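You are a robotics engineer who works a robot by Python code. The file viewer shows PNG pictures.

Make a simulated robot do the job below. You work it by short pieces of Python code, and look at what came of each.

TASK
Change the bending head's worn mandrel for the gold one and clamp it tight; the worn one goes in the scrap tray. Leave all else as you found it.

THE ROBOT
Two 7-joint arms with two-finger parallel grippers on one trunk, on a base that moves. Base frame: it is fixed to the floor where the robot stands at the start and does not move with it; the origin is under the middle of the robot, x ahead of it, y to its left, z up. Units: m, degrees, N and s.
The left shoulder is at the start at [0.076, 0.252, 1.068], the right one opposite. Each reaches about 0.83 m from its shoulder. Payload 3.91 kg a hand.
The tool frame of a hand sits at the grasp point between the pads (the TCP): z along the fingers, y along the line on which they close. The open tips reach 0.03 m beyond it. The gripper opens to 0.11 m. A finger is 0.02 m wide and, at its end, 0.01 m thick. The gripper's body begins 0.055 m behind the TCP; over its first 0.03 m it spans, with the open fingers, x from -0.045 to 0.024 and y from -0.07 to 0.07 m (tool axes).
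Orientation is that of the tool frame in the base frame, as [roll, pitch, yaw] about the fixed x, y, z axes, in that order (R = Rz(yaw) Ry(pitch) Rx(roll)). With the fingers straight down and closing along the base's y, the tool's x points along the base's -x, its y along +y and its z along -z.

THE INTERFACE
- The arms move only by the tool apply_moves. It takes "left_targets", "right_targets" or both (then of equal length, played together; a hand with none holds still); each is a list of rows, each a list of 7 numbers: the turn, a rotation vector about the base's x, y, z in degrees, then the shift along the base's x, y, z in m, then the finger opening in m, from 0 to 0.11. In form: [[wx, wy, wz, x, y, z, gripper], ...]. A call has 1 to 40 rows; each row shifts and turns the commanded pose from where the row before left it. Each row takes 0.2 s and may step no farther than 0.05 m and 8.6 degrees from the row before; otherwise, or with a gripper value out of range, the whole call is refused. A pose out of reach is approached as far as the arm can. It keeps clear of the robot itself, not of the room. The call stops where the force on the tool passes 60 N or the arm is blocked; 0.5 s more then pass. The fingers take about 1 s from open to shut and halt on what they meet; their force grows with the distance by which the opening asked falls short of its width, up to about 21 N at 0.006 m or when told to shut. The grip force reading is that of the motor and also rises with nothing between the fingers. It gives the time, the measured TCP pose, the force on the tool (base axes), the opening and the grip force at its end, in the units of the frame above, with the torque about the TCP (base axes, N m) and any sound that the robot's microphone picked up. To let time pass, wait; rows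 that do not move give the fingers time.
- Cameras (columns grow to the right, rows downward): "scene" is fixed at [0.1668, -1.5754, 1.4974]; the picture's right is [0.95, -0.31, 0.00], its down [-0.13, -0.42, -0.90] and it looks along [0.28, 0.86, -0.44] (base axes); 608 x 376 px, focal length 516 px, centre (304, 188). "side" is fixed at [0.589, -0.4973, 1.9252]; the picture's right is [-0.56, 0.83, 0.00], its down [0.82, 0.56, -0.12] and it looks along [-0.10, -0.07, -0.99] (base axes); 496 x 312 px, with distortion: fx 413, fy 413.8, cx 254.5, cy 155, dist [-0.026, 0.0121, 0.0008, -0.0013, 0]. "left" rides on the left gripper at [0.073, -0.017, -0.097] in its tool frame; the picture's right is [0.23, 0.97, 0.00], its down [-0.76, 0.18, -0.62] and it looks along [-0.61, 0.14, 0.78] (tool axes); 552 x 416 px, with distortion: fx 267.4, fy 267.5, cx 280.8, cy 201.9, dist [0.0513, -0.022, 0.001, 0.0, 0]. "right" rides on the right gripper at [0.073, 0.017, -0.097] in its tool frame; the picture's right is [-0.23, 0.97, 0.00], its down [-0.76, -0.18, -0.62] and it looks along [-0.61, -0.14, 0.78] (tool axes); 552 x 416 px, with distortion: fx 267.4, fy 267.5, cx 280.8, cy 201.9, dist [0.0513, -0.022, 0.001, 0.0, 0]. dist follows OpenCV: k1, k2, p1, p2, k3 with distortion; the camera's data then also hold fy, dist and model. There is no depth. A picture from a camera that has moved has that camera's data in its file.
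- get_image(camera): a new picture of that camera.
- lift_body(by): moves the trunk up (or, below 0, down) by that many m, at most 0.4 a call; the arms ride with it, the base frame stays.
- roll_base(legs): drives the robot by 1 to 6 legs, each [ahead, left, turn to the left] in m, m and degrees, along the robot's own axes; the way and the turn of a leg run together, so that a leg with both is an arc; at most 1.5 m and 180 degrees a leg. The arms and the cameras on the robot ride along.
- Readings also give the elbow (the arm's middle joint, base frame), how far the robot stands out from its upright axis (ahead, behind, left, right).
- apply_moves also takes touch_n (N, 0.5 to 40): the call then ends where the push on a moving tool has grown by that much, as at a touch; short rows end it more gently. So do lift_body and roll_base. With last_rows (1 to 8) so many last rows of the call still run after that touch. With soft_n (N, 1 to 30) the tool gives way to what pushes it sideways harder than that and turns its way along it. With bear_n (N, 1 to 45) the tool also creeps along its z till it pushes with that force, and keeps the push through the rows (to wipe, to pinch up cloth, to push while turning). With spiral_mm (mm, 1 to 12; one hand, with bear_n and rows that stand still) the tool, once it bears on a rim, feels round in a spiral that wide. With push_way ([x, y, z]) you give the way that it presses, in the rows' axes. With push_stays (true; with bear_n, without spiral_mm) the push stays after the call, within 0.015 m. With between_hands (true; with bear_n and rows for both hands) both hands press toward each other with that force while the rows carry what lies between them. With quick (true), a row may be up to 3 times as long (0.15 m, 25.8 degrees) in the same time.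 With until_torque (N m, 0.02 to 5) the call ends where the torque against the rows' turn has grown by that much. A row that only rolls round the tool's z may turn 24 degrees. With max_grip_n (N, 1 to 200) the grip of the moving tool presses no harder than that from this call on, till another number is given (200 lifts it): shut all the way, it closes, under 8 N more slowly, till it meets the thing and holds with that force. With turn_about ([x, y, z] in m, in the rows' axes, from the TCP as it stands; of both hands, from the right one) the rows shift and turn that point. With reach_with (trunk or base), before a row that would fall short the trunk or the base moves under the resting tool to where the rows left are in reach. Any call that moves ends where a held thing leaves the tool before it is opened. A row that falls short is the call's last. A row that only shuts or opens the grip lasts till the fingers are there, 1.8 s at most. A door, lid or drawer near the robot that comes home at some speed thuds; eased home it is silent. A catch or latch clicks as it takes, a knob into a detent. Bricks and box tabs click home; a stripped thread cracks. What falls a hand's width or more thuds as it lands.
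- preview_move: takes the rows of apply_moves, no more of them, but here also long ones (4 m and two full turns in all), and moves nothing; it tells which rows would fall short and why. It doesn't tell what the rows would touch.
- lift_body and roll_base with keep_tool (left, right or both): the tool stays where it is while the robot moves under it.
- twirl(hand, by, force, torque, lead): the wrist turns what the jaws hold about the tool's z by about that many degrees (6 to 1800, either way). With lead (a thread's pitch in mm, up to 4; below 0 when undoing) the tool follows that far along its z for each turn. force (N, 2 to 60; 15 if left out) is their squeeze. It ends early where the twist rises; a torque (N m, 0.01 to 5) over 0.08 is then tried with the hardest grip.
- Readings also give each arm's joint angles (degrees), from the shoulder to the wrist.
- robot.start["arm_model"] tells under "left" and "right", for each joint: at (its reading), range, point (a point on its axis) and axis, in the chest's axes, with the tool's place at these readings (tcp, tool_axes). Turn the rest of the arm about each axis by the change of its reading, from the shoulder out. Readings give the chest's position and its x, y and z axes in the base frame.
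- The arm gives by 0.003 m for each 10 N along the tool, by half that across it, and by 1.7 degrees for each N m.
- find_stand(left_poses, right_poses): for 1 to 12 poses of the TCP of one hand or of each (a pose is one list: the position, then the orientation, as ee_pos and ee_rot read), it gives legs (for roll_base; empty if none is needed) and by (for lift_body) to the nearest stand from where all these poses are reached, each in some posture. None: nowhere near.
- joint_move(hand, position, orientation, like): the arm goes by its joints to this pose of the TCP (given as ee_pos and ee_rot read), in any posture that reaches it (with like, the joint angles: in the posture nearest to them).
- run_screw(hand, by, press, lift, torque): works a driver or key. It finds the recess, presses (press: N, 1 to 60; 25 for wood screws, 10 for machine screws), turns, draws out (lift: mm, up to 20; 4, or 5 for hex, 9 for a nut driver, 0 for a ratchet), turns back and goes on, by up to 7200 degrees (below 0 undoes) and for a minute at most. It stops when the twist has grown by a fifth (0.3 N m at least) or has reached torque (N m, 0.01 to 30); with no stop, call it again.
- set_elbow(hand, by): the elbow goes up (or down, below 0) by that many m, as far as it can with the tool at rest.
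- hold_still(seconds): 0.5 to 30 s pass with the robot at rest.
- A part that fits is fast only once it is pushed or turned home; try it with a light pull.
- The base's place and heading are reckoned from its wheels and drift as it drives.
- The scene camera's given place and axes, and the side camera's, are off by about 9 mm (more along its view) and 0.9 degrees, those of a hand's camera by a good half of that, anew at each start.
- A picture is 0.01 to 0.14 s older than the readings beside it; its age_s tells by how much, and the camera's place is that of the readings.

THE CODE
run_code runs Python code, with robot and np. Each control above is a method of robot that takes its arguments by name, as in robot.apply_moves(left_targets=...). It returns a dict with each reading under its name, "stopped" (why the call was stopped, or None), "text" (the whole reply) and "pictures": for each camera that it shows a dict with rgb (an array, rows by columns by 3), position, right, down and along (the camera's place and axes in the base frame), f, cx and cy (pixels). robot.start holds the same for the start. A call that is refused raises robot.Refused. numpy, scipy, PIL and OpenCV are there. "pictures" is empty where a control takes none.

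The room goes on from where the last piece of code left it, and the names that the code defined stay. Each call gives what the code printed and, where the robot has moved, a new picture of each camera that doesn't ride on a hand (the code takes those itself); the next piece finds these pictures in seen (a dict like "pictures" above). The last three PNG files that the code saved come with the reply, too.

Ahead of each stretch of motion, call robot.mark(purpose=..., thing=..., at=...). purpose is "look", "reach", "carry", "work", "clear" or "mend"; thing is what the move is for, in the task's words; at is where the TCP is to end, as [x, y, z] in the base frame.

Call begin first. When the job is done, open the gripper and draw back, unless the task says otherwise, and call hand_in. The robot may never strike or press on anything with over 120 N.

Request:
begin()

```text
The code runs in /workdir/runs/start0.
clock: 0.0
left_ee_pos: [0.4601, -0.0301, 1.1449]
left_ee_rot: [-180.0, 0.0, -179.9]
left_ft_force: [-0.2, 0.3, -0.4]
left_ft_torque: [-0.01, 0.02, -0.01]
left_width: 0.1099
left_finger_force: 0.1
left_joint angles: [142.7, 1.9, -69.2, 74.3, 106.0, -115.2, 80.0]
left_elbow: [0.3854, 0.2365, 1.1979]
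right_ee_pos: [0.3051, -0.3944, 1.1317]
right_ee_rot: [180.0, 0.0, 179.9]
right_ft_force: [0.2, -0.3, 0.4]
right_ft_torque: [-0.01, -0.02, -0.02]
right_width: 0.1101
right_finger_force: 0.0
right_joint angles: [42.9, 109.7, 27.9, 120.5, -50.9, 110.4, -139.1]
right_elbow: [0.0772, -0.5635, 1.1968]
trunk travel left (down, up): [-0.332, 0.183]
robot x, y, heading: [-0.0009, 0.0003, 0.3]
stands out: [0.507, 0.31, 0.317, 0.638]
chest position: [0.0599, -0.0001, 1.0792]
chest axes: [[0.8492, 0.0, -0.5281], [0.0, 1.0, 0.0], [0.5281, 0.0, 0.8492]]
at 0 s; pictures: scene, side
```

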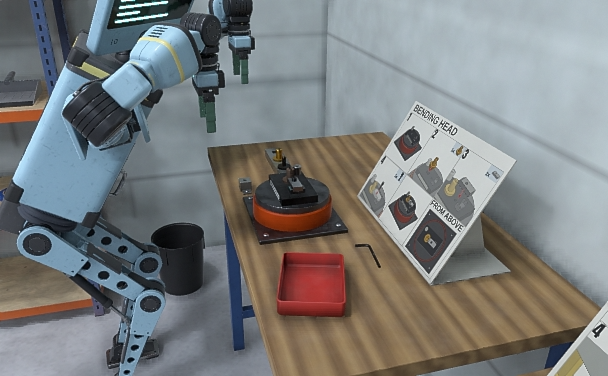

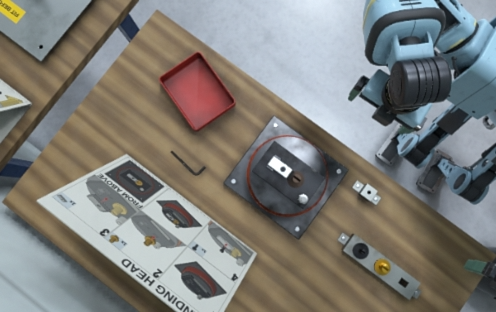

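```python
from PIL import Image
import cv2
print(robot.start.keys())
for c in ['scene','side','left','right']:
    r=robot.get_image(camera=c)
    p=r['pictures'][c]
    print(c,{k:v for k,v in p.items() if k!='rgb'})
    globals()['P_'+c]=p
def sv(p,name,box=None,s=2):
    im=Image.fromarray(np.asarray(p['rgb']).astype(np.uint8))
    if box: im=im.crop(box)
    im=im.resize((int(im.width*s),int(im.height*s)),Image.BICUBIC)
    im.save(name)
sv(P_left,'l.png'); sv(P_right,'r.png'); sv(P_side,'s.png',s=3)
```

```text
dict_keys(['stopped', 'text', 'clock', 'left_ee_pos', 'left_ee_rot', 'left_ft_force', 'left_ft_torque', 'left_width', 'left_finger_force', 'left_joint angles', 'left_elbow', 'right_ee_pos', 'right_ee_rot', 'right_ft_force', 'right_ft_torque', 'right_width', 'right_finger_force', 'right_joint angles', 'right_elbow', 'trunk travel left (down, up)', 'robot x, y, heading', 'stands out', 'chest position', 'chest axes', 'pictures', 'arm_model'])
scene {'position': array([ 0.1668, -1.5754,  1.4974]), 'right': array([ 0.9517, -0.3072,  0.    ]), 'down': array([-0.1348, -0.4177, -0.8985]), 'along': array([ 0.276 ,  0.8551, -0.4389]), 'f': 516.5, 'cx': 304.0, 'cy': 188.0, 'age_s': 0.085}
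side {'position': array([ 0.589 , -0.4973,  1.9252]), 'right': array([-0.5618,  0.8273,  0.    ]), 'down': array([ 0.8217,  0.558 , -0.1161]), 'along': array([-0.0961, -0.0652, -0.9932]), 'f': 413.0, 'cx': 254.5, 'cy': 155.0, 'fy': 413.8, 'dist': array([-0.026 ,  0.0121,  0.0008, -0.0013,  0.    ]), 'model': 'radial', 'age_s': 0.112}
left {'position': array([ 0.3875, -0.0488,  1.2422]), 'right': array([-2.292e-01,  9.734e-01, -5.000e-04]), 'down': array([0.7613, 0.1795, 0.6231]), 'along': array([ 0.6066,  0.1424, -0.7821]), 'f': 267.4, 'cx': 280.8, 'cy': 201.9, 'fy': 267.5, 'dist': array([ 0.0513, -0.022 ,  0.001 ,  0.    ,  0.    ]), 'model': 'radial', 'age_s': 0.019}
right {'position': array([ 0.2338, -0.3751,  1.2293]), 'right': array([ 2.263e-01,  9.741e-01, -3.000e-04]), 'down': array([ 0.7625, -0.1769,  0.6225]), 'along': array([ 0.6063, -0.1411, -0.7827]), 'f': 267.4, 'cx': 280.8, 'cy': 201.9, 'fy': 267.5, 'dist': array([ 0.0513, -0.022 ,  0.001 ,  0.    ,  0.    ]), 'model': 'radial', 'age_s': 0.039}
at 0 s; pictures: l.png, r.png, s.png
```

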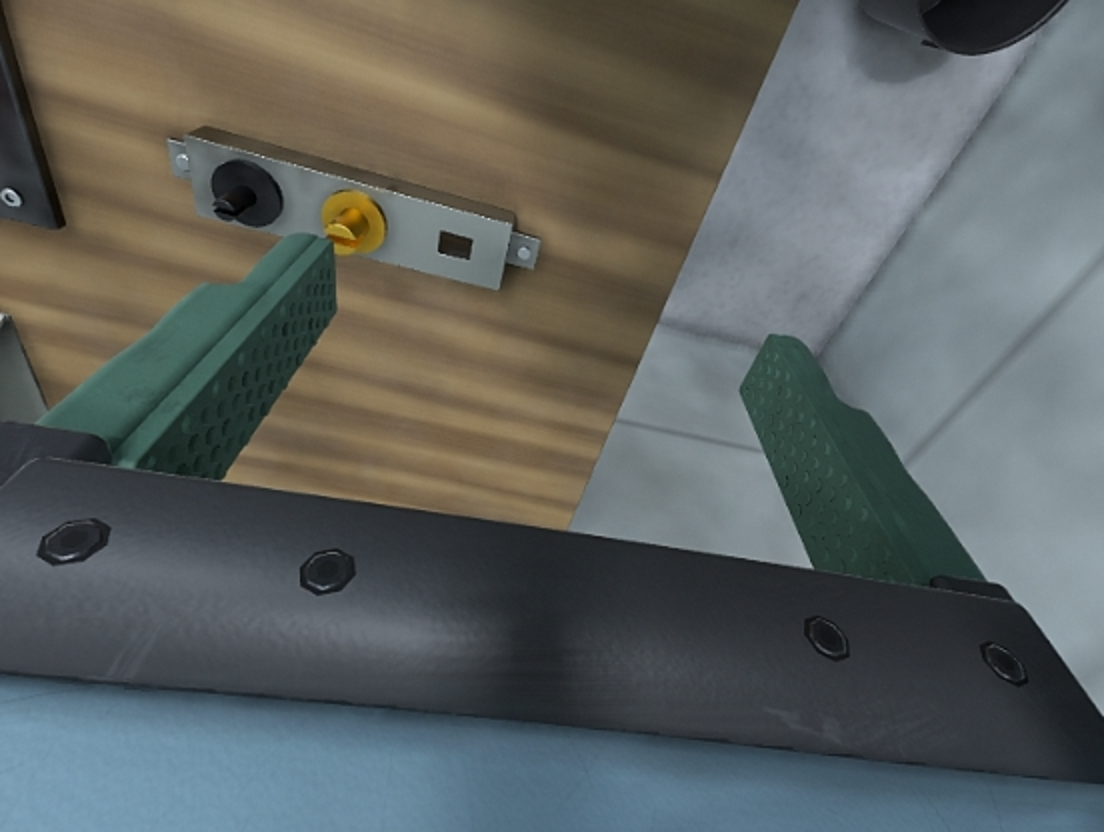

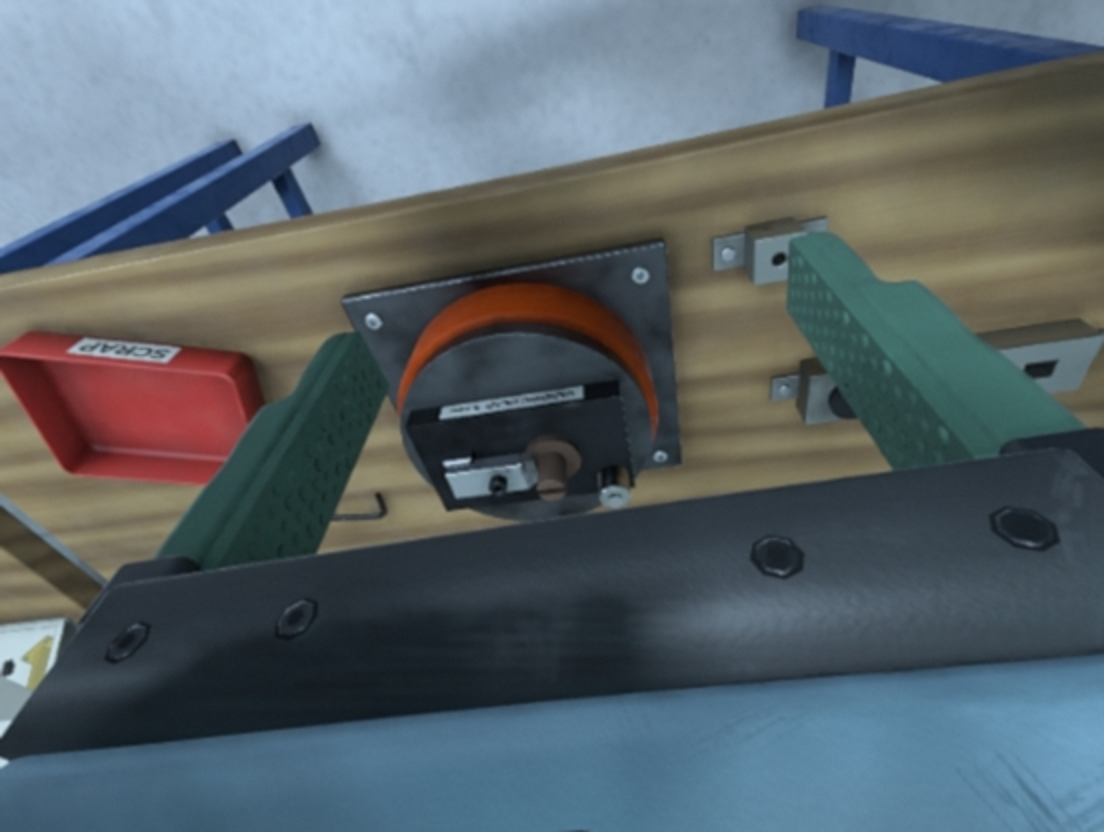

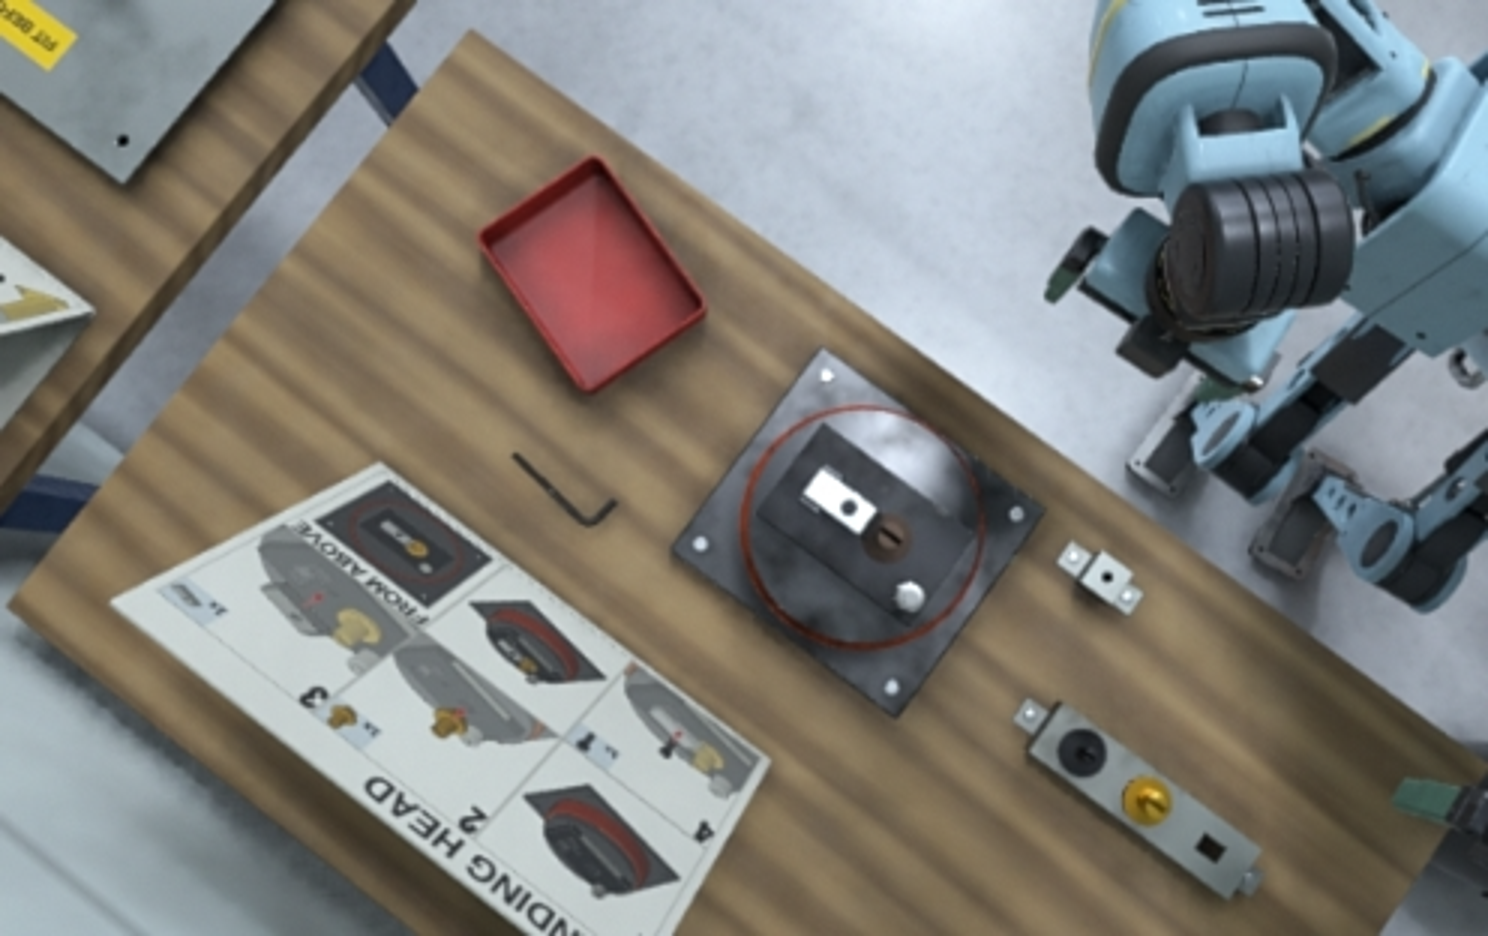

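```python
def multi(c,n=8):
    ps=[robot.get_image(camera=c)['pictures'][c] for i in range(n)]
    p=dict(ps[-1]); p['rgb']=np.mean([q['rgb'].astype(float) for q in ps],0)
    print(c,np.std([q['rgb'].astype(float) for q in ps],0).mean())
    return p
P_scene=multi('scene');P_side=multi('side');P_right=multi('right');P_left=multi('left')
sv(P_scene,'a.png',(345,90,525,295),6)
sv(P_scene,'b.png',(225,135,400,280),7)
im=Image.fromarray(P_side['rgb'].astype(np.uint8)).crop((25,140,265,312)).resize((1440,1032),Image.BICUBIC).rotate(-150+360*0,expand=False)
im=Image.fromarray(P_side['rgb'].astype(np.uint8)).crop((25,140,265,312)).resize((1440,1032),Image.BICUBIC).rotate(215,expand=False,resample=Image.BICUBIC)
im.save('c.png')
```

```text
scene 0.7012131182640527
side 0.7079378419969531
right 5.385480330638871
left 4.851777361513433
at 0 s; pictures: a.png, b.png, c.png
```

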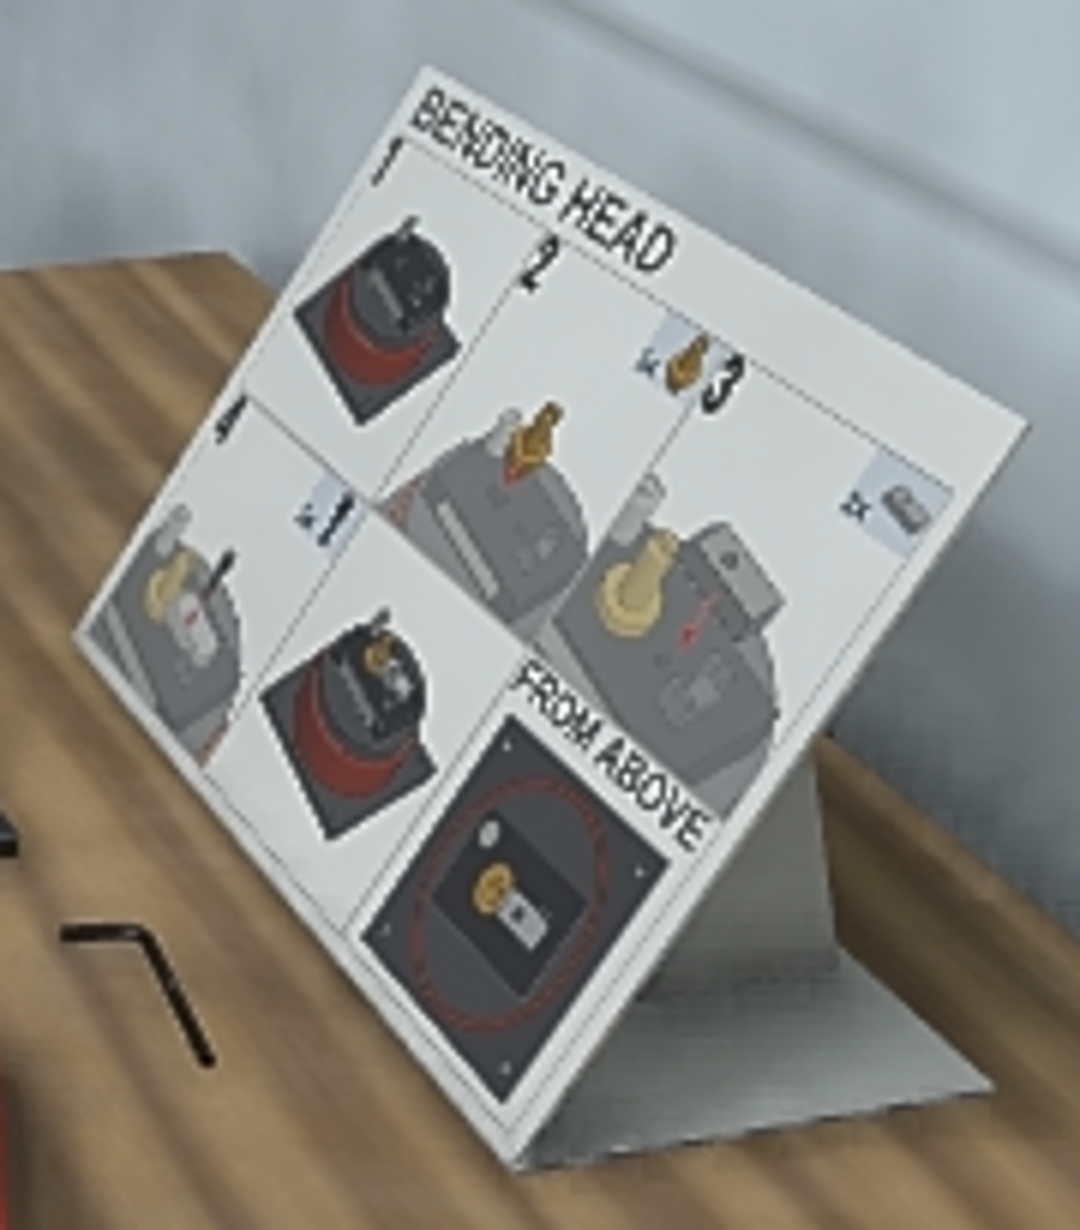

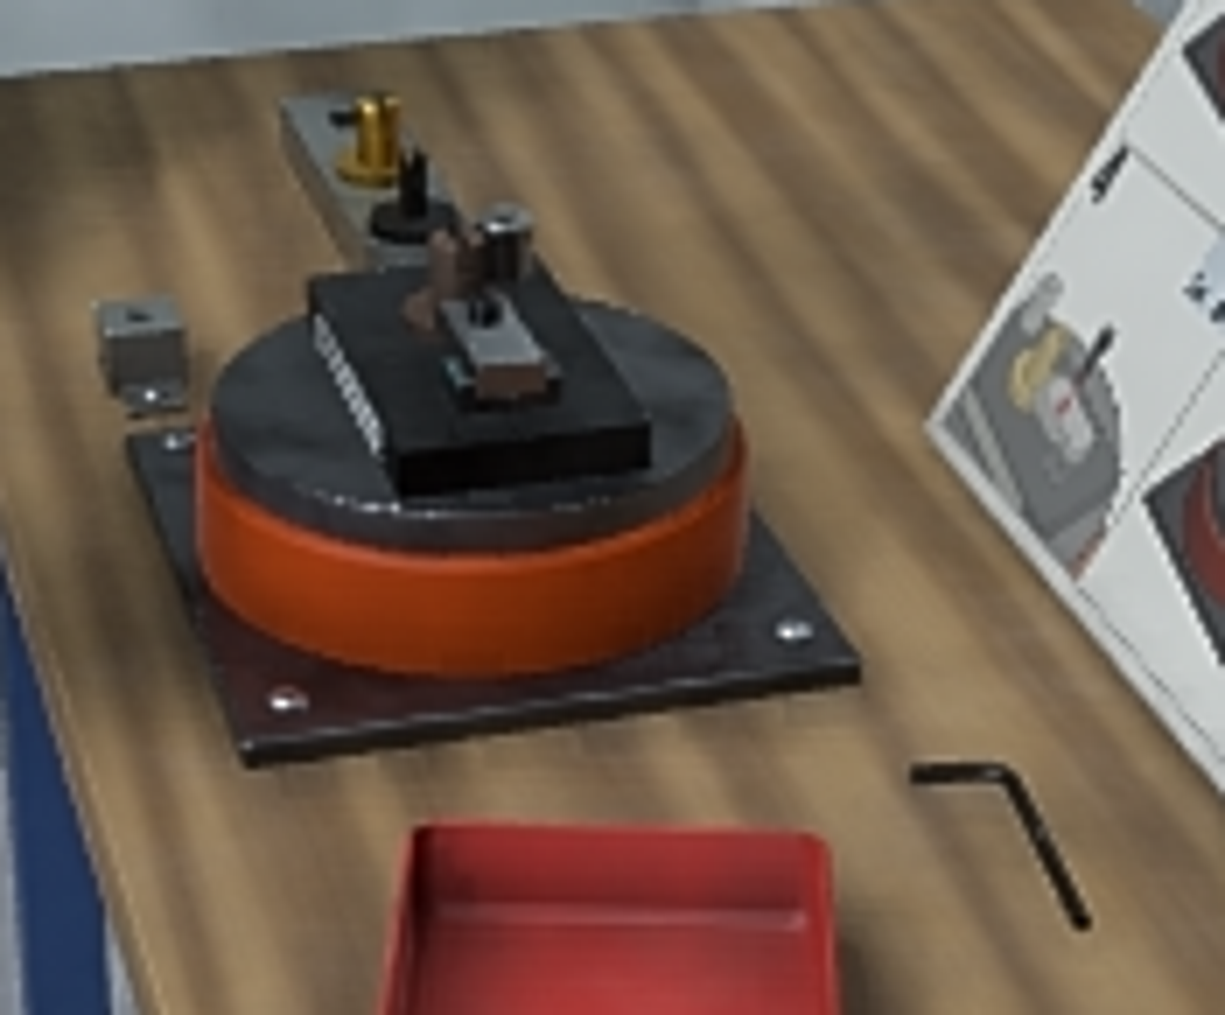

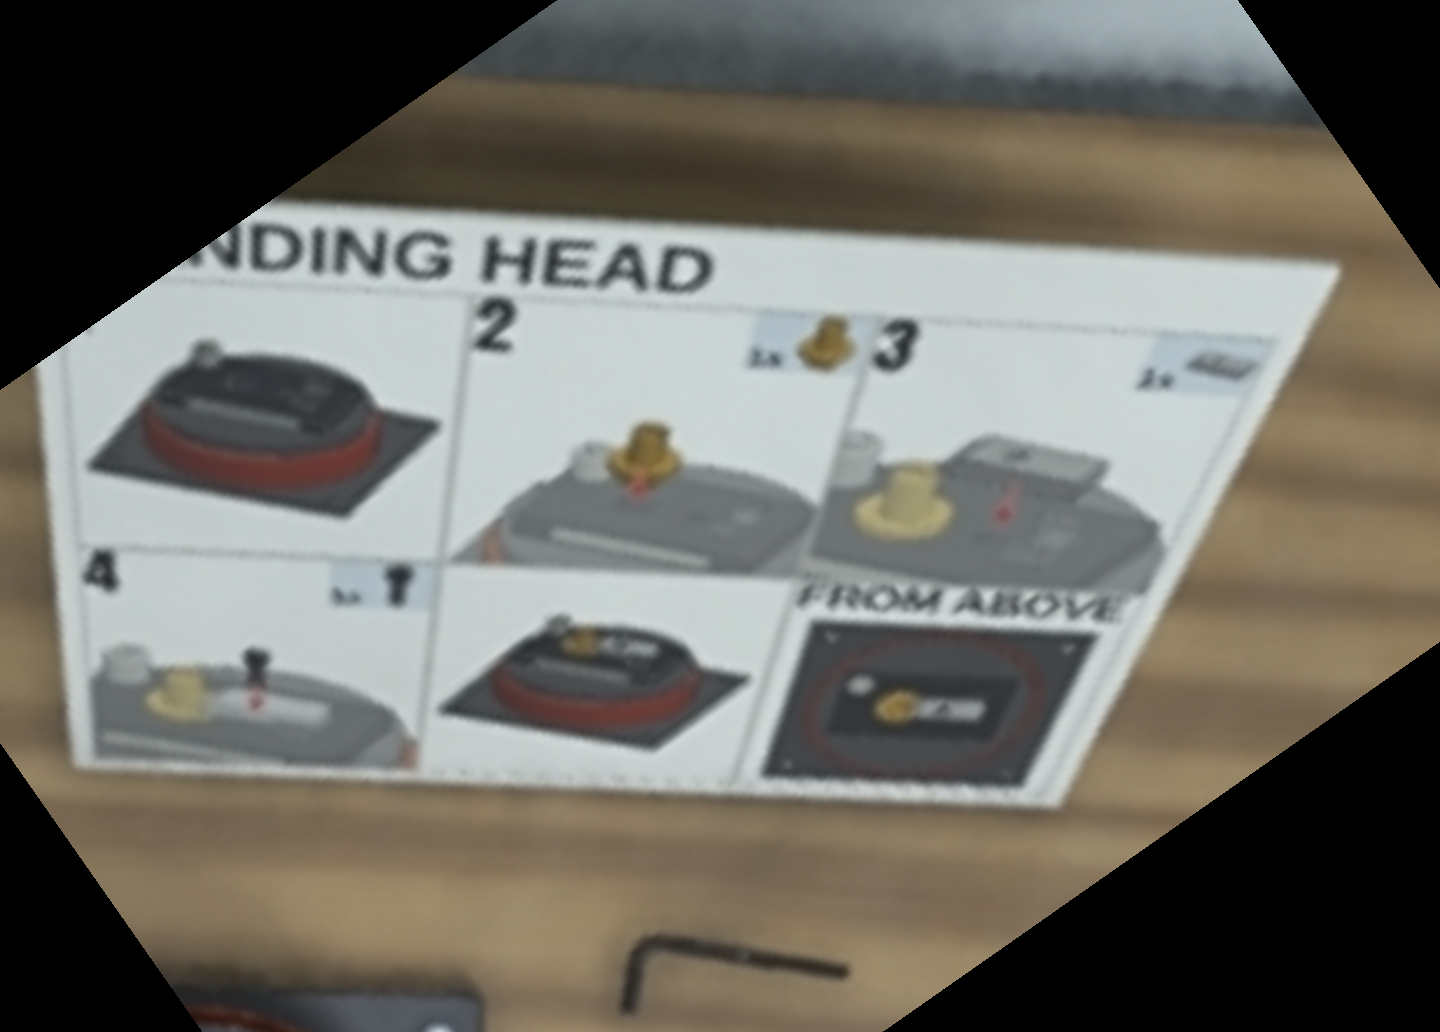

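```python
from scipy.spatial.transform import Rotation as Rot
def Kd(p):
    K=np.array([[p['f'],0,p['cx']],[0,p.get('fy',p['f']),p['cy']],[0,0,1.]])
    return K,np.array(p.get('dist',np.zeros(5)),float)
def camR(p):
    M=np.array([p['right'],p['down'],p['along']]).T
    U,S,Vt=np.linalg.svd(M); return U@Vt
def ray(p,uv):
    K,d=Kd(p)
    x=cv2.undistortPoints(np.array([[uv]],float),K,d)[0,0]
    v=camR(p)@np.array([x[0],x[1],1.]); return np.array(p['position'],float),v/np.linalg.norm(v)
def proj(p,X):
    K,d=Kd(p); X=np.atleast_2d(X)
    Xc=(X-p['position'])@camR(p)
    return cv2.projectPoints(Xc.astype(float),np.zeros(3),np.zeros(3),K,d)[0][:,0].squeeze()
def onz(p,uv,z):
    o,v=ray(p,uv); return o+v*(z-o[2])/v[2]
def tri(*obs):
    A=np.zeros((3,3));b=np.zeros(3)
    for p,uv in obs:
        o,v=ray(p,uv);M=np.eye(3)-np.outer(v,v);A+=M;b+=M@o
    X=np.linalg.solve(A,b)
    return X,[np.round(proj(p,X)-uv,1) for p,uv in obs]
np.set_printoptions(precision=4,suppress=True)
im=Image.fromarray(P_right['rgb'].astype(np.uint8)).crop((190,160,340,265)).resize((1200,840),Image.LANCZOS).rotate(180);im.save('a.png')
sv(P_side,'b.png',(215,105,395,245),7)
sv(P_left,'c.png',(70,50,280,160),6)
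```

```text
at 0 s; pictures: a.png, b.png, c.png
```

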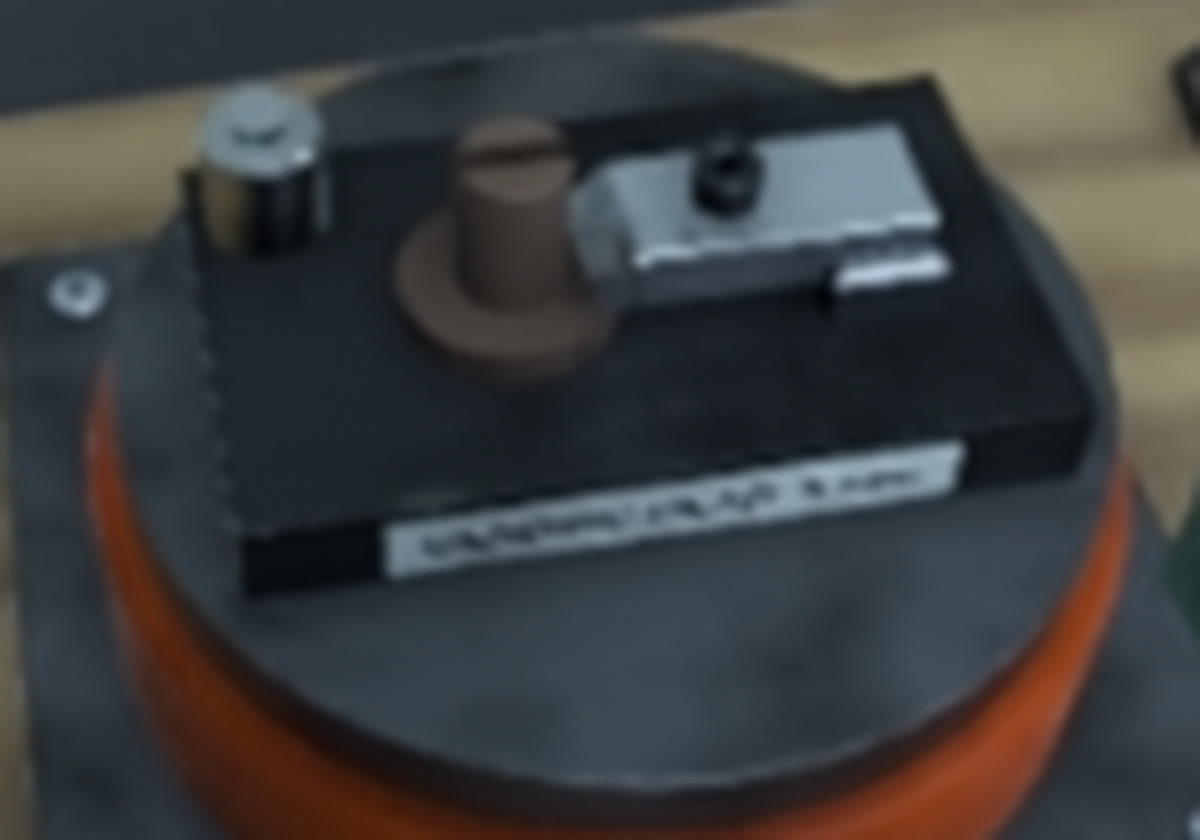

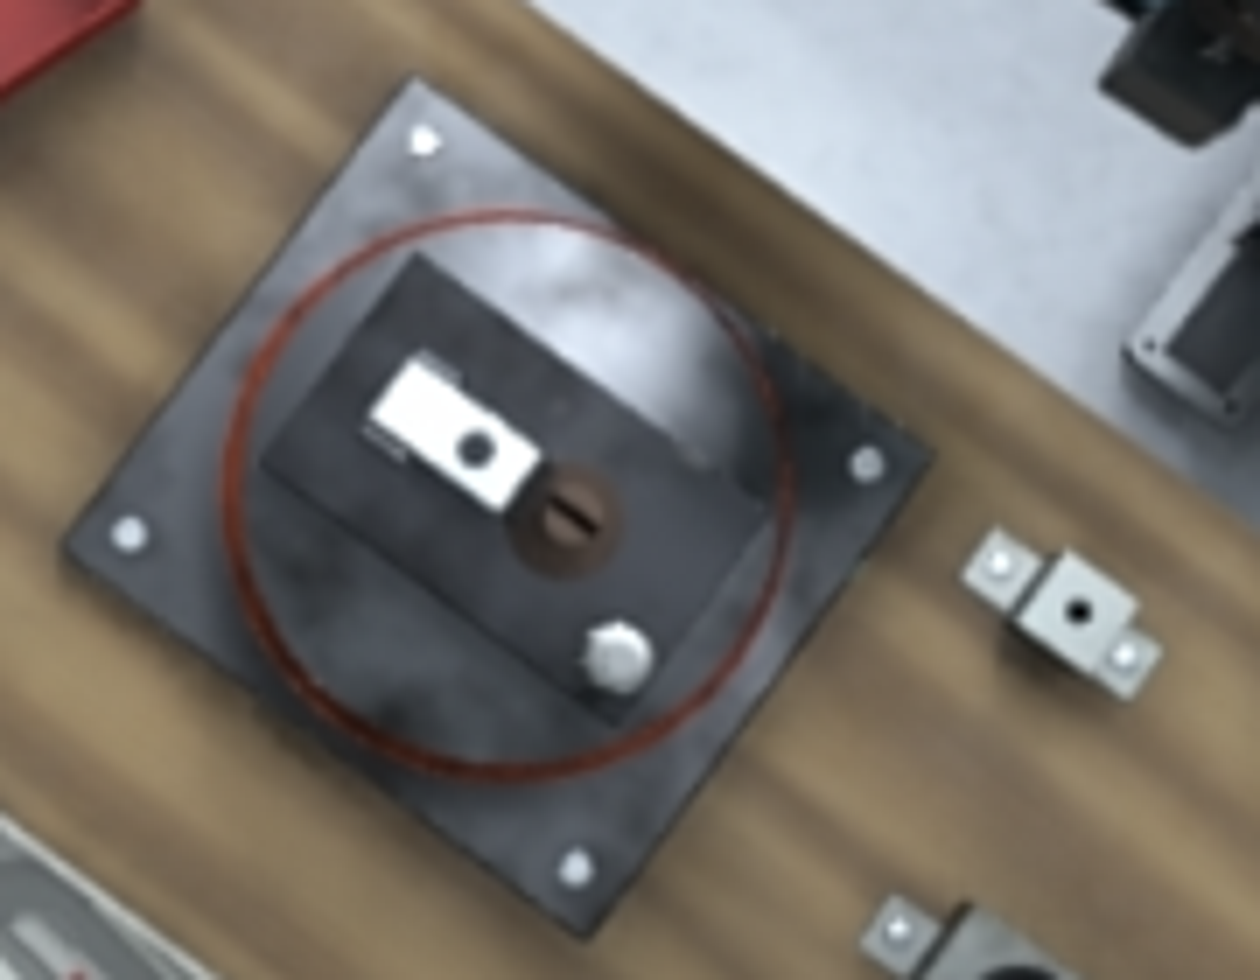

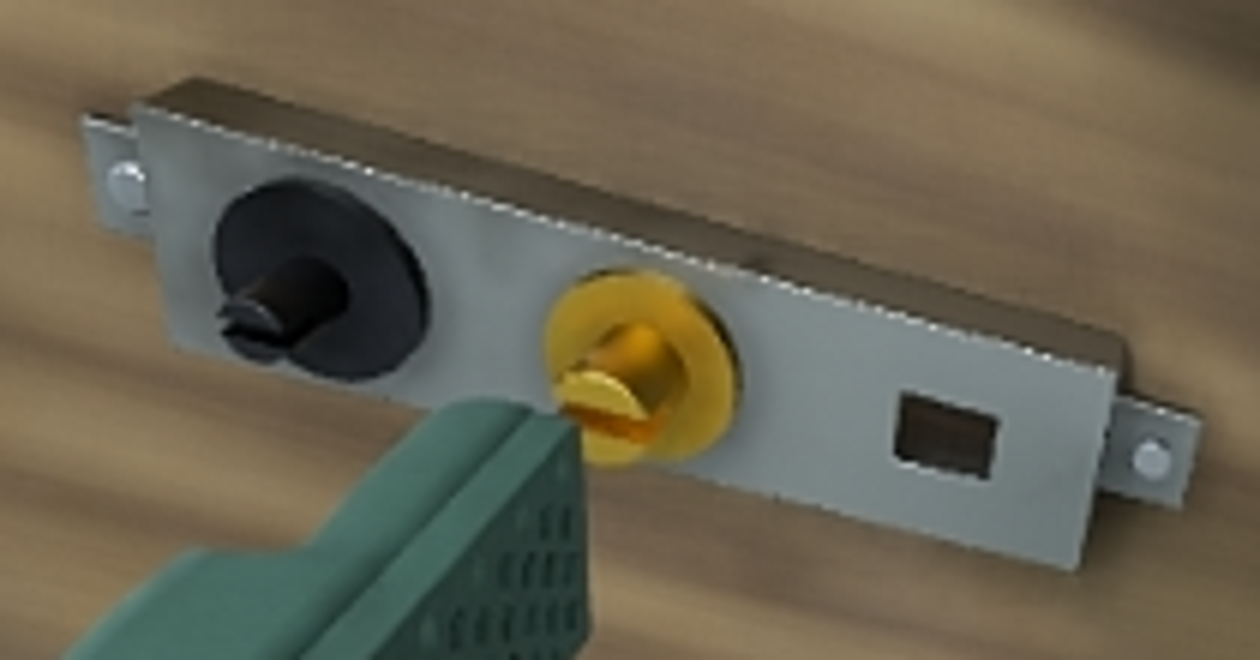

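```python
def Z(x0,y0,s): return lambda x,y:(x0+x/s,y0+y/s)
zs=Z(215,105,7); zc=Z(225,135,7); z2=Z(0,0,2); z3=Z(0,0,3); zl=Z(70,50,6)
O={'side':dict(A=zs(423,140),B=zs(128,534),C=zs(575,868),D=zs(866,464),screw=zs(477,450),worn=zs(572,514),roller=zs(618,657),hole=zs(1078,610),hb1=zs(998,563),hb2=zs(1125,655),rb1=zs(897,929),gold=z3(1154,799),sq=z3(1210,847),ks=z3(614,502),kb=z3(590,523),kl=z3(515,455)),
'scene':dict(A=zc(287,700),B=zc(793,630),D=zc(180,440),hole=zc(139,316),hb1=zc(151,395),screw=zc(485,303),worn=zc(456,240),roller=zc(505,215),gold=zc(378,100),ks=zc(912,774),kb=zc(1003,772),kl=zc(1085,927)),
'right':dict(A=z2(373,321),D=z2(640,275),C=z2(660,457),hb1=z2(728,254),hole=z2(779,259),rb1=z2(785,388),screw=z2(498,487),worn=z2(552,490),roller=z2(614,497),ks=z2(380,494),kb=z2(383,515),sq=z2(1041,369)),
'left':dict(rb1=zl(125,185),C=z2(10,197),gold=zl(605,418),sq=zl(946,435))}
PP=dict(side=P_side,scene=P_scene,right=P_right,left=P_left)
for k in O['side']:
    ob=[(PP[c],O[c][k]) for c in O if k in O[c]]
    if len(ob)>1: print(k,*tri(*ob))
print(robot.start['arm_model'])
```

```text
A [ 0.3976 -0.5635  0.8717] [array([-0.6,  2.2]), array([-1.1, -0.4]), array([-2.8, -1.3])]
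B [ 0.5748 -0.5741  0.8716] [array([-0.6,  0.4]), array([-0.8, -0. ])]
C [ 0.5825 -0.3693  0.8809] [array([1.2, 1.2]), array([-2.2, -0. ]), array([-0.3, -0.3])]
D [ 0.4058 -0.3623  0.8709] [array([-0.4,  2.2]), array([-1.1, -0.9]), array([-3.1, -1.6])]
screw [ 0.4918 -0.4847  0.9707] [array([-0.6,  2.1]), array([-0.9, -1. ]), array([-2.8, -2.1])]
worn [ 0.4928 -0.4469  0.9793] [array([-0.4,  2.4]), array([-0.8, -1.4]), array([-3.5, -2.8])]
roller [ 0.5222 -0.4082  0.9686] [array([-0.5,  2.2]), array([-1. , -1.2]), array([-3.1, -2.2])]
hole [ 0.4094 -0.2718  0.8833] [array([-0.4,  2.4]), array([-1.2, -1.2]), array([-4.1, -1.9])]
hb1 [ 0.4077 -0.3003  0.8616] [array([-0.3,  2.5]), array([-1. , -1.2]), array([-4.1, -2.2])]
rb1 [ 0.5347 -0.261   0.8749] [array([1.4, 0.9]), array([-2.8,  1. ]), array([ 0.2, -1.2])]
gold [ 0.5427 -0.154   0.9131] [array([-1.2,  1.8]), array([-0.8, -0.4]), array([-0.8, -2.7])]
sq [ 0.5415 -0.0857  0.8943] [array([1.5, 0.2]), array([-3.2,  0.7]), array([0.1, 0.2])]
ks [ 0.5886 -0.6519  0.8589] [array([0.5, 2.1]), array([-0. , -0.5]), array([-2.9, -1. ])]
kb [ 0.6162 -0.6601  0.8604] [array([-0.3,  2.1]), array([-0.5, -0.9]), array([-2.5, -1.5])]
kl [ 0.6015 -0.7512  0.8599] [array([-0.7,  0.4]), array([-0.9,  0. ])]
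{'left': {'at': [142.69, 1.86, -69.23, 74.3, 105.99, -115.17, 79.98], 'range': [[-66.0, 170.0], [-23.0, 147.0], [-147.0, 147.0], [2.0, 144.0], [-164.0, 164.0], [-115.0, 115.0], [-172.0, 172.0]], 'point': [[0.02, 0.182, 0.0], [0.02, 0.252, 0.0], [0.0805, 0.2552, 0.0794], [0.2137, 0.2348, 0.2717], [0.2245, 0.1557, 0.3365], [0.2057, -0.0304, 0.4295], [0.2348, -0.0304, 0.3828]], 'axis': [[0.0, -1.0, 0.0], [-0.7953, 0.0, 0.6062], [-0.6058, -0.0324, -0.7949], [0.7506, -0.3544, -0.5576], [0.0899, 0.8909, -0.4453], [-0.836, -0.1755, -0.5199], [-0.5282, 0.0003, 0.8491]], 'slides': [False, False, False, False, False, False, False], 'tcp': [0.3061, -0.0305, 0.2682], 'tool_axes': [[-0.8491, -0.0016, -0.5282], [-0.0012, 1.0, -0.0011], [0.5282, -0.0003, -0.8491]]}, 'right': {'at': [42.89, 109.74, 27.85, 120.54, -50.94, 110.41, -139.06], 'range': [[-66.0, 170.0], [-23.0, 147.0], [-147.0, 147.0], [2.0, 144.0], [-164.0, 164.0], [-115.0, 115.0], [-172.0, 172.0]], 'point': [[0.02, -0.182, 0.0], [0.02, -0.252, 0.0], [-0.0029, -0.346, 0.0247], [-0.046, -0.5605, 0.1101], [-0.0057, -0.522, 0.1964], [0.0814, -0.3937, 0.3364], [0.1105, -0.3937, 0.2897]], 'axis': [[0.0, -1.0, 0.0], [-0.7327, 0.0, -0.6805], [-0.2298, -0.9412, 0.2475], [-0.9087, 0.2986, 0.2918], [0.417, 0.6142, 0.67], [-0.5565, 0.7553, -0.3462], [0.5282, 0.0, -0.8491]], 'slides': [False, False, False, False, False, False, False], 'tcp': [0.1818, -0.3937, 0.175], 'tool_axes': [[-0.8491, -0.0001, -0.5282], [0.0, 1.0, -0.0001], [0.5282, 0.0, -0.8491]]}}
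at 0 s; pictures: none, as the robot has not moved
```

```python
from scipy.optimize import least_squares
def adj(p,d):
    q=dict(p); R=Rot.from_rotvec(d[3:]).as_matrix()@camR(p)
    q['position']=np.array(p['position'])+d[:3]; q['right'],q['down'],q['along']=R.T; return q
names=[k for k in O['side'] if sum(k in O[c] for c in O)>1]
X0=np.array([tri(*[(PP[c],O[c][k]) for c in O if k in O[c]])[0] for k in names])
cams=list(O)
def res(v):
    X=v[24:].reshape(-1,3); r=[]
    for i,c in enumerate(cams):
        d=v[6*i:6*i+6]; q=adj(PP[c],d); s=1 if c in('side','scene') else .55
        r+=list(d[:3]/(.006*s))+list(d[3:]/(np.radians(.6)*s))
        for k in O[c]:
            if k in names: r+=list((proj(q,X[names.index(k)])-O[c][k])/.4)
    zz=X[[names.index(k) for k in 'ABCD'],2]; r+=list((zz-zz.mean())/.0003)
    zz=X[[names.index(k) for k in ['ks','kb','kl']],2]; r+=list((zz-zz.mean())/.0003)
    return np.array(r)
s=least_squares(res,np.r_[np.zeros(24),X0.ravel()])
print(s.cost); W=dict(zip(names,s.x[24:].reshape(-1,3)))
for k in W: print(k,W[k])
D0={c:s.x[6*i:6*i+6] for i,c in enumerate(cams)}; print(D0)
Qs=adj(P_side,D0['side']); Qc=adj(P_scene,D0['scene'])
for a,b in [(z3(595,155),(277,302)),(z3(478,238),(346,304)),(z3(587,393),(344,254)),(z3(708,312),(283,253))]: print('tray',tri((Qs,a),(Qc,b)))
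for a in [z3(470,30),z3(1480,755),z3(8,605)]: print('table',onz(Qs,a,0.855))
AM=robot.start['arm_model']
def fk(hand,q,st):
    m=AM[hand]; R=np.eye(3); t=np.zeros(3); pts=[]
    for i in range(7):
        p=np.array(m['point'][i]); a=np.array(m['axis'][i]); a=a/np.linalg.norm(a)
        pts.append(R@p+t)
        Ri=Rot.from_rotvec(a*np.radians(q[i]-m['at'][i])).as_matrix()
        t=R@(p-Ri@p)+t; R=R@Ri
    C=np.array(st['chest axes']).T; c=np.array(st['chest position'])
    return C@(R@np.array(m['tcp'])+t)+c, C@R@np.array(m['tool_axes']).T, np.array([C@p+c for p in pts])
for h in['left','right']: print(fk(h,robot.start[h+'_joint angles'],robot.start))
```

```text
24.65544857800671
A [ 0.3976 -0.5607  0.878 ]
B [ 0.5764 -0.568   0.878 ]
C [ 0.5845 -0.3691  0.878 ]
D [ 0.4056 -0.362   0.878 ]
screw [ 0.4911 -0.4828  0.9762]
worn [ 0.4923 -0.4451  0.9851]
roller [ 0.5212 -0.4071  0.9741]
hole [ 0.4092 -0.2726  0.8907]
hb1 [ 0.4078 -0.3006  0.8696]
rb1 [ 0.5369 -0.2604  0.8716]
gold [ 0.5426 -0.1496  0.9194]
sq [ 0.5441 -0.0838  0.8895]
ks [ 0.5876 -0.6485  0.8652]
kb [ 0.6156 -0.657   0.8654]
kl [ 0.6037 -0.7441  0.8652]
{'side': array([ 0.0021,  0.0003, -0.0025,  0.0042, -0.0014,  0.002 ]), 'scene': array([-0.0003,  0.0003,  0.004 ,  0.0038, -0.001 ,  0.0023]), 'right': array([ 0.0006, -0.0009, -0.0009, -0.0059,  0.0006, -0.003 ]), 'left': array([-0.0011,  0.0008,  0.0005,  0.0042, -0.0023,  0.0003])}
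tray (array([ 0.3533, -0.8303,  0.897 ]), [array([ 0.2, -0.2]), array([0.4, 0. ])])
tray (array([ 0.4712, -0.8717,  0.8954]), [array([-0.5,  0.3]), array([-0.8, -0. ])])
tray (array([ 0.5284, -0.7174,  0.8971]), [array([-0.6,  0.4]), array([-0.9, -0. ])])
tray (array([ 0.4104, -0.672 ,  0.8947]), [array([ 0.6, -0.4]), array([0.9, 0.1])])
table [ 0.3119 -1.0057  0.855 ]
table [0.3495 0.0831 0.855 ]
table [ 0.9553 -1.0314  0.855 ]
(array([ 0.4615, -0.0303,  1.1456]), array([[-1.    , -0.0023,  0.0001],
       [-0.0023,  1.    , -0.0005],
       [-0.0001, -0.0005, -1.    ]]), array([[ 0.0769,  0.1819,  1.0686],
       [ 0.0769,  0.2519,  1.0686],
       [ 0.1702,  0.2552,  1.1041],
       [ 0.3848,  0.2349,  1.1971],
       [ 0.4283,  0.1559,  1.2465],
       [ 0.4615, -0.0301,  1.3356],
       [ 0.4615, -0.0301,  1.2806]]))
(array([ 0.3067, -0.3937,  1.1321]), array([[-1.    , -0.0009,  0.001 ],
       [-0.001 ,  1.    ,  0.0017],
       [-0.001 ,  0.0016, -1.    ]]), array([[ 0.0769, -0.1821,  1.0686],
       [ 0.0769, -0.2521,  1.0686],
       [ 0.0705, -0.3461,  1.1016],
       [ 0.079 , -0.5607,  1.1968],
       [ 0.1587, -0.5222,  1.2489],
       [ 0.3065, -0.394 ,  1.3221],
       [ 0.3066, -0.3939,  1.2671]]))
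at 0 s; pictures: none, as the robot has not moved
```

```python
def Rz(a): return Rot.from_euler('z',a,degrees=True).as_matrix()
def Ry(a): return Rot.from_euler('y',a,degrees=True).as_matrix()
def Rx(a): return Rot.from_euler('x',a,degrees=True).as_matrix()
DOWN=np.diag([-1.,1,-1])
def eul(R): return list(Rot.from_matrix(R).as_euler('xyz',degrees=True))
def ik(hand,p,R,st,q0,w=0.002):
    rg=np.array(AM[hand]['range']); mid=rg.mean(1); hw=(rg[:,1]-rg[:,0])/2
    def f(q):
        P,Q,_=fk(hand,q,st)
        return np.r_[(P-p)*10,Rot.from_matrix(Q@R.T).as_rotvec(),w*((q-mid)/hw)**3,0.0001*(q-q0)]
    s=least_squares(f,np.clip(q0,rg[:,0]+.1,rg[:,1]-.1),bounds=(rg[:,0],rg[:,1]))
    return s.x,np.linalg.norm(s.fun[:6]),fk(hand,s.x,st)[2][3]
for dz in (0,0.1):
  st=dict(robot.start); st['chest position']=np.array(st['chest position'])+[0,-0.53,dz]
  q=np.array(robot.start['left_joint angles'])
  for n,p,R in [('over',[.46,-.50,1.1],DOWN),('screw',[.491,-.483,1.0],DOWN),('hold',[.409,-.273,.925],DOWN),('gold',[.543,-.15,.93],DOWN),('tray',[.44,-.76,.93],Rz(-30)@DOWN),('trayup',[.44,-.76,1.05],Rz(-30)@DOWN)]:
    q,e,el=ik('left',np.array(p),R,st,q); print(dz,n,q.round(0),round(e,4),el)
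  q=np.array(robot.start['right_joint angles'])
  H=Ry(-90)@Rz(-90)@DOWN
  L=[('key',[.608,-.71,.893],Rz(-98)@DOWN),('up',[.58,-.7,1.0],Ry(-45)@Rz(-90)@DOWN)]
  for psi in(60,30,0,30,60,90,120):
    R=Rz(psi)@H; L.append((psi,np.array([.491,-.483,1.003])-R@np.array([.055,0,.027]),R))
  for n,p,R in L:
    q,e,el=ik('right',np.array(p),R,st,q); print(dz,n,q.round(0),round(e,4),el)
```

```text
0 over [ 138.   14.  -72.   90.  107. -112.   82.] 0.0 [ 0.3909 -0.2244  1.1692]
0 screw [ 129.   19.  -79.   95.   99. -103.   78.] 0.0 [ 0.3976 -0.1979  1.1172]
0 hold [122.  61. -81. 128.  96. -97.  68.] 0.0 [ 0.2659 -0.0026  1.0736]
0 gold [123.  59. -83.  93.  91. -98.  33.] 0.0 [ 0.2727 -0.0075  1.0761]
0 tray [130. -23. -90.  60.  97. -85.  53.] 0.1093 [ 0.3686 -0.4357  1.1096]
0 trayup [147. -23. -90.  54. 114. -88.  48.] 0.1527 [ 0.3428 -0.4357  1.1954]
0 key [-57. 147.  90.  83. -89.  86. -32.] 0.0908 [ 0.3722 -0.9382  1.0767]
0 up [ -48.  137.   90.  118. -124.   81.  -13.] 0.0 [ 0.3363 -0.9879  1.1134]
0 60 [ -66.  136.   91.  120. -164.   14.  -22.] 0.1206 [ 0.3343 -0.9923  1.0337]
0 30 [ -66.  144.   96.  135. -164.   68.  -12.] 0.2883 [ 0.3618 -0.9528  1.0324]
0 0 [ -57.  147.   88.  141. -164.   83.    4.] 0.5713 [ 0.3722 -0.9382  1.0751]
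0 30 [ -66.  144.   96.  135. -164.   68.  -12.] 0.2883 [ 0.3618 -0.9528  1.0324]
0 60 [ -66.  136.   91.  120. -164.   14.  -22.] 0.1206 [ 0.3343 -0.9923  1.0337]
0 90 [ -59.  146.   80.   94. -164.  -32.  -20.] 0.0001 [ 0.368  -0.9458  1.0596]
0 120 [ -60.  147.   81.   92. -164.  -37.  -20.] 0.5382 [ 0.3718 -0.9385  1.0544]
0.1 over [ 129.   17.  -77.  100.   99. -104.   84.] 0.0 [ 0.4003 -0.207   1.2133]
0.1 screw [120.  21. -85.  99.  89. -95.  78.] 0.0 [ 0.399  -0.1895  1.1635]
0.1 hold [113.  61. -90. 128.  82. -86.  67.] 0.0 [ 0.2627 -0.0021  1.1383]
0.1 gold [114.  59. -88.  93.  86. -86.  33.] 0.0 [ 0.2705 -0.0069  1.1441]
0.1 tray [114. -23. -90.  60.  82. -84.  53.] 0.1092 [ 0.3687 -0.4357  1.1284]
0.1 trayup [133. -23. -90.  59. 100. -86.  53.] 0.1128 [ 0.366  -0.4357  1.2253]
0.1 key [-66. 147.  87.  82. -96.  77. -33.] 0.1152 [ 0.3693 -0.9382  1.1268]
0.1 up [ -60.  137.   86.  119. -138.   77.   -8.] 0.0001 [ 0.3391 -0.9889  1.1567]
0.1 60 [ -66.  138.   80.  113. -164.    6.  -26.] 0.2939 [ 0.3411 -0.9822  1.1265]
0.1 30 [ -66.  145.   84.  131. -164.   63.   -8.] 0.4833 [ 0.364  -0.9474  1.1255]
0.1 0 [ -66.  147.   83.  137. -164.   79.    3.] 0.7098 [ 0.3689 -0.9384  1.1247]
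0.1 30 [ -66.  145.   84.  131. -164.   63.   -8.] 0.4833 [ 0.3641 -0.9474  1.1255]
0.1 60 [ -66.  138.   80.  113. -164.    6.  -26.] 0.2939 [ 0.3411 -0.9822  1.1265]
0.1 90 [ -66.  147.   74.   91. -156.  -32.  -37.] 0.0751 [ 0.3677 -0.9392  1.1199]
0.1 120 [ -66.  147.   76.   92. -164.  -33.  -30.] 0.6327 [ 0.368  -0.939   1.1209]
at 0 s; pictures: none, as the robot has not moved
```

```python
rng=np.random.default_rng(0)
def mik(hand,p,R,st,n=10):
    rg=np.array(AM[hand]['range']); out=[]
    for i in range(n):
        q,e,el=ik(hand,np.array(p),R,st,rng.uniform(rg[:,0],rg[:,1]),w=0.02)
        if e<0.003: out.append((np.min(np.minimum(q-rg[:,0],rg[:,1]-q)),q.round(0),el))
    out.sort(key=lambda a:-a[0]); return out
for by in (-0.58,):
  st=dict(robot.start); st['chest position']=np.array(st['chest position'])+[0,by,0]
  for n,p,R in L[:5]+L[7:]:
    print(n,mik('right',p,R,st)[:2])
  print('tray',mik('left',[.44,-.76,.95],Rz(-30)@DOWN,st)[:2])
  print('tray',mik('left',[.44,-.76,.95],Rz(-30)@Rx(-15)@DOWN,st)[:2])
  print('gold',mik('left',[.543,-.15,.93],DOWN,st)[:2])
r=robot.find_stand(left_poses=[[.491,-.483,1.0]+eul(DOWN),[.409,-.273,.925]+eul(DOWN),[.543,-.15,.93]+eul(DOWN),[.44,-.76,.95]+eul(Rz(-30)@DOWN)],right_poses=[list(p)+eul(R) for n,p,R in [L[0],L[2],L[3],L[7]]])
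print(r)
```

```text
key [(np.float64(30.52769977412912), array([ 130.,   22., -101.,   75.,  -81.,   84.,  -31.]), array([ 0.3937, -0.9309,  1.1077])), (np.float64(28.60563082549163), array([128.,  23., -98.,  75., -83.,  86., -30.]), array([ 0.3942, -0.9323,  1.0987]))]
up [(np.float64(29.462175350318773), array([ 133.,   35.,  -91.,  115., -124.,   83.,   -8.]), array([ 0.3619, -0.9971,  1.1251])), (np.float64(13.32850972590586), array([110.,  31., -65., 115.,  44., -99., 159.]), array([ 0.3737, -0.9782,  1.0216]))]
60 [(np.float64(26.37649191851196), array([  63.,    8.,  -32.,  118., -133.,   47.,  -99.]), array([ 0.2697, -0.864 ,  0.7976])), (np.float64(26.369501835038122), array([  70.,   17.,  -41.,  118., -136.,   39.,  -87.]), array([ 0.2929, -0.9111,  0.8262]))]
30 [(np.float64(13.921594046146652), array([ 60.,   6., -47., 130., -13., -62., 121.]), array([ 0.2526, -0.843 ,  0.7846])), (np.float64(13.919977763097677), array([ 56.,   2., -44., 130., -12., -61., 115.]), array([ 0.2348, -0.8231,  0.7743]))]
0 [(np.float64(15.400720297789288), array([ 61.,  -8., -63., 123., 126.,  89., -48.]), array([ 0.2496, -0.7616,  0.7914])), (np.float64(14.887199217320674), array([ 60.,  -8., -62., 123., -54., -88., 131.]), array([ 0.2448, -0.7588,  0.7892]))]
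90 [(np.float64(38.97398290351251), array([ 84.,  16., -45.,  91., 111., -47.,  38.]), array([ 0.3463, -0.9032,  0.8842])), (np.float64(31.570208293851785), array([ 78.,   9., -34.,  91., 100., -57.,  41.]), array([ 0.3315, -0.8652,  0.8548]))]
120 [(np.float64(17.644360146516593), array([ 94.,  -5., -34.,  51., 118., -89.,  17.]), array([ 0.3805, -0.7845,  0.9374])), (np.float64(15.324156860108275), array([ 129.,    2., -123.,   51., -149.,  -79.,  -20.]), array([ 0.4099, -0.8191,  1.0931]))]
tray [(np.float64(5.382936535641246), array([134., -18., -91.,  66., 102., -90.,  54.]), array([ 0.3786, -0.4574,  1.131 ])), (np.float64(5.279986320849165), array([ 136.,  -18.,  -94.,   66.,  -74.,   88., -127.]), array([ 0.3757, -0.4579,  1.1429]))]
tray [(np.float64(12.645856162898177), array([ 134.,  -10.,  -94.,   72.,  -67.,   76., -130.]), array([ 0.3916, -0.4173,  1.1367])), (np.float64(12.316554550251073), array([ 125.,  -11.,  -82.,   72.,  -80.,   86., -127.]), array([ 0.3977, -0.419 ,  1.0906]))]
gold [(np.float64(20.390484413251457), array([130.,  63., -93.,  88.,  94., -95.,  25.]), array([ 0.2536, -0.0456,  1.0933])), (np.float64(17.595688086678578), array([125.,  63., -85.,  88.,  91., -97.,  26.]), array([ 0.2552, -0.0457,  1.0798]))]
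{'stopped': None, 'text': 'legs: [[0.075, -0.6, 0.0]]\nby: 0.0', 'legs': [[0.075, -0.6, 0.0]], 'by': 0.0, 'pictures': {}}
at 0 s; pictures: scene, side
```

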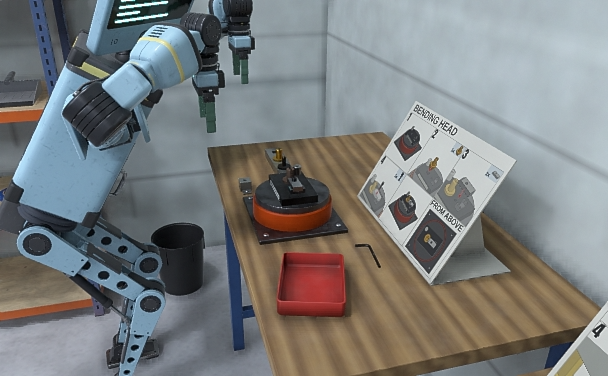

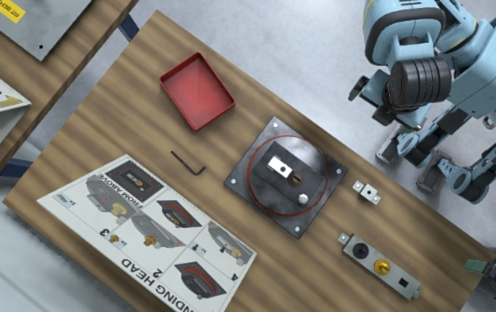

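```python
robot.mark(purpose='reach',thing='hex key',at=[0.608,-0.71,0.98])
S=robot.lift_body(by=0.13,keep_tool='both'); print(S['text'])
```

```text
clock: 2.7
left_ee_pos: [0.4597, -0.0302, 1.1441]
left_ee_rot: [-180.0, -0.1, -179.9]
left_ft_force: [0.0, 0.4, 0.1]
left_ft_torque: [0.01, 0.02, -0.04]
left_width: 0.1099
left_finger_force: 0.0
left_joint angles: [118.7, 5.9, -80.6, 82.2, 98.7, -101.6, 78.1]
left_elbow: [0.3685, 0.2577, 1.2681]
right_ee_pos: [0.3071, -0.3935, 1.1304]
right_ee_rot: [180.0, -0.1, 179.9]
right_ft_force: [0.0, -0.1, 0.0]
right_ft_torque: [0.03, 0.0, 0.03]
right_width: 0.1101
right_finger_force: 0.0
right_joint angles: [24.8, 99.7, 12.6, 130.9, -70.3, 97.5, -137.2]
right_elbow: [0.0653, -0.5803, 1.2725]
trunk travel left (down, up): [-0.462, 0.053]
robot x, y, heading: [-0.0009, 0.0003, 0.3]
stands out: [0.506, 0.28, 0.321, 0.653]
chest position: [0.0235, 0.0009, 1.2121]
chest axes: [[0.9471, 0.0, -0.321], [0.0, 1.0, 0.0], [0.321, 0.0, 0.9471]]
at 3 s; pictures: scene, side
```

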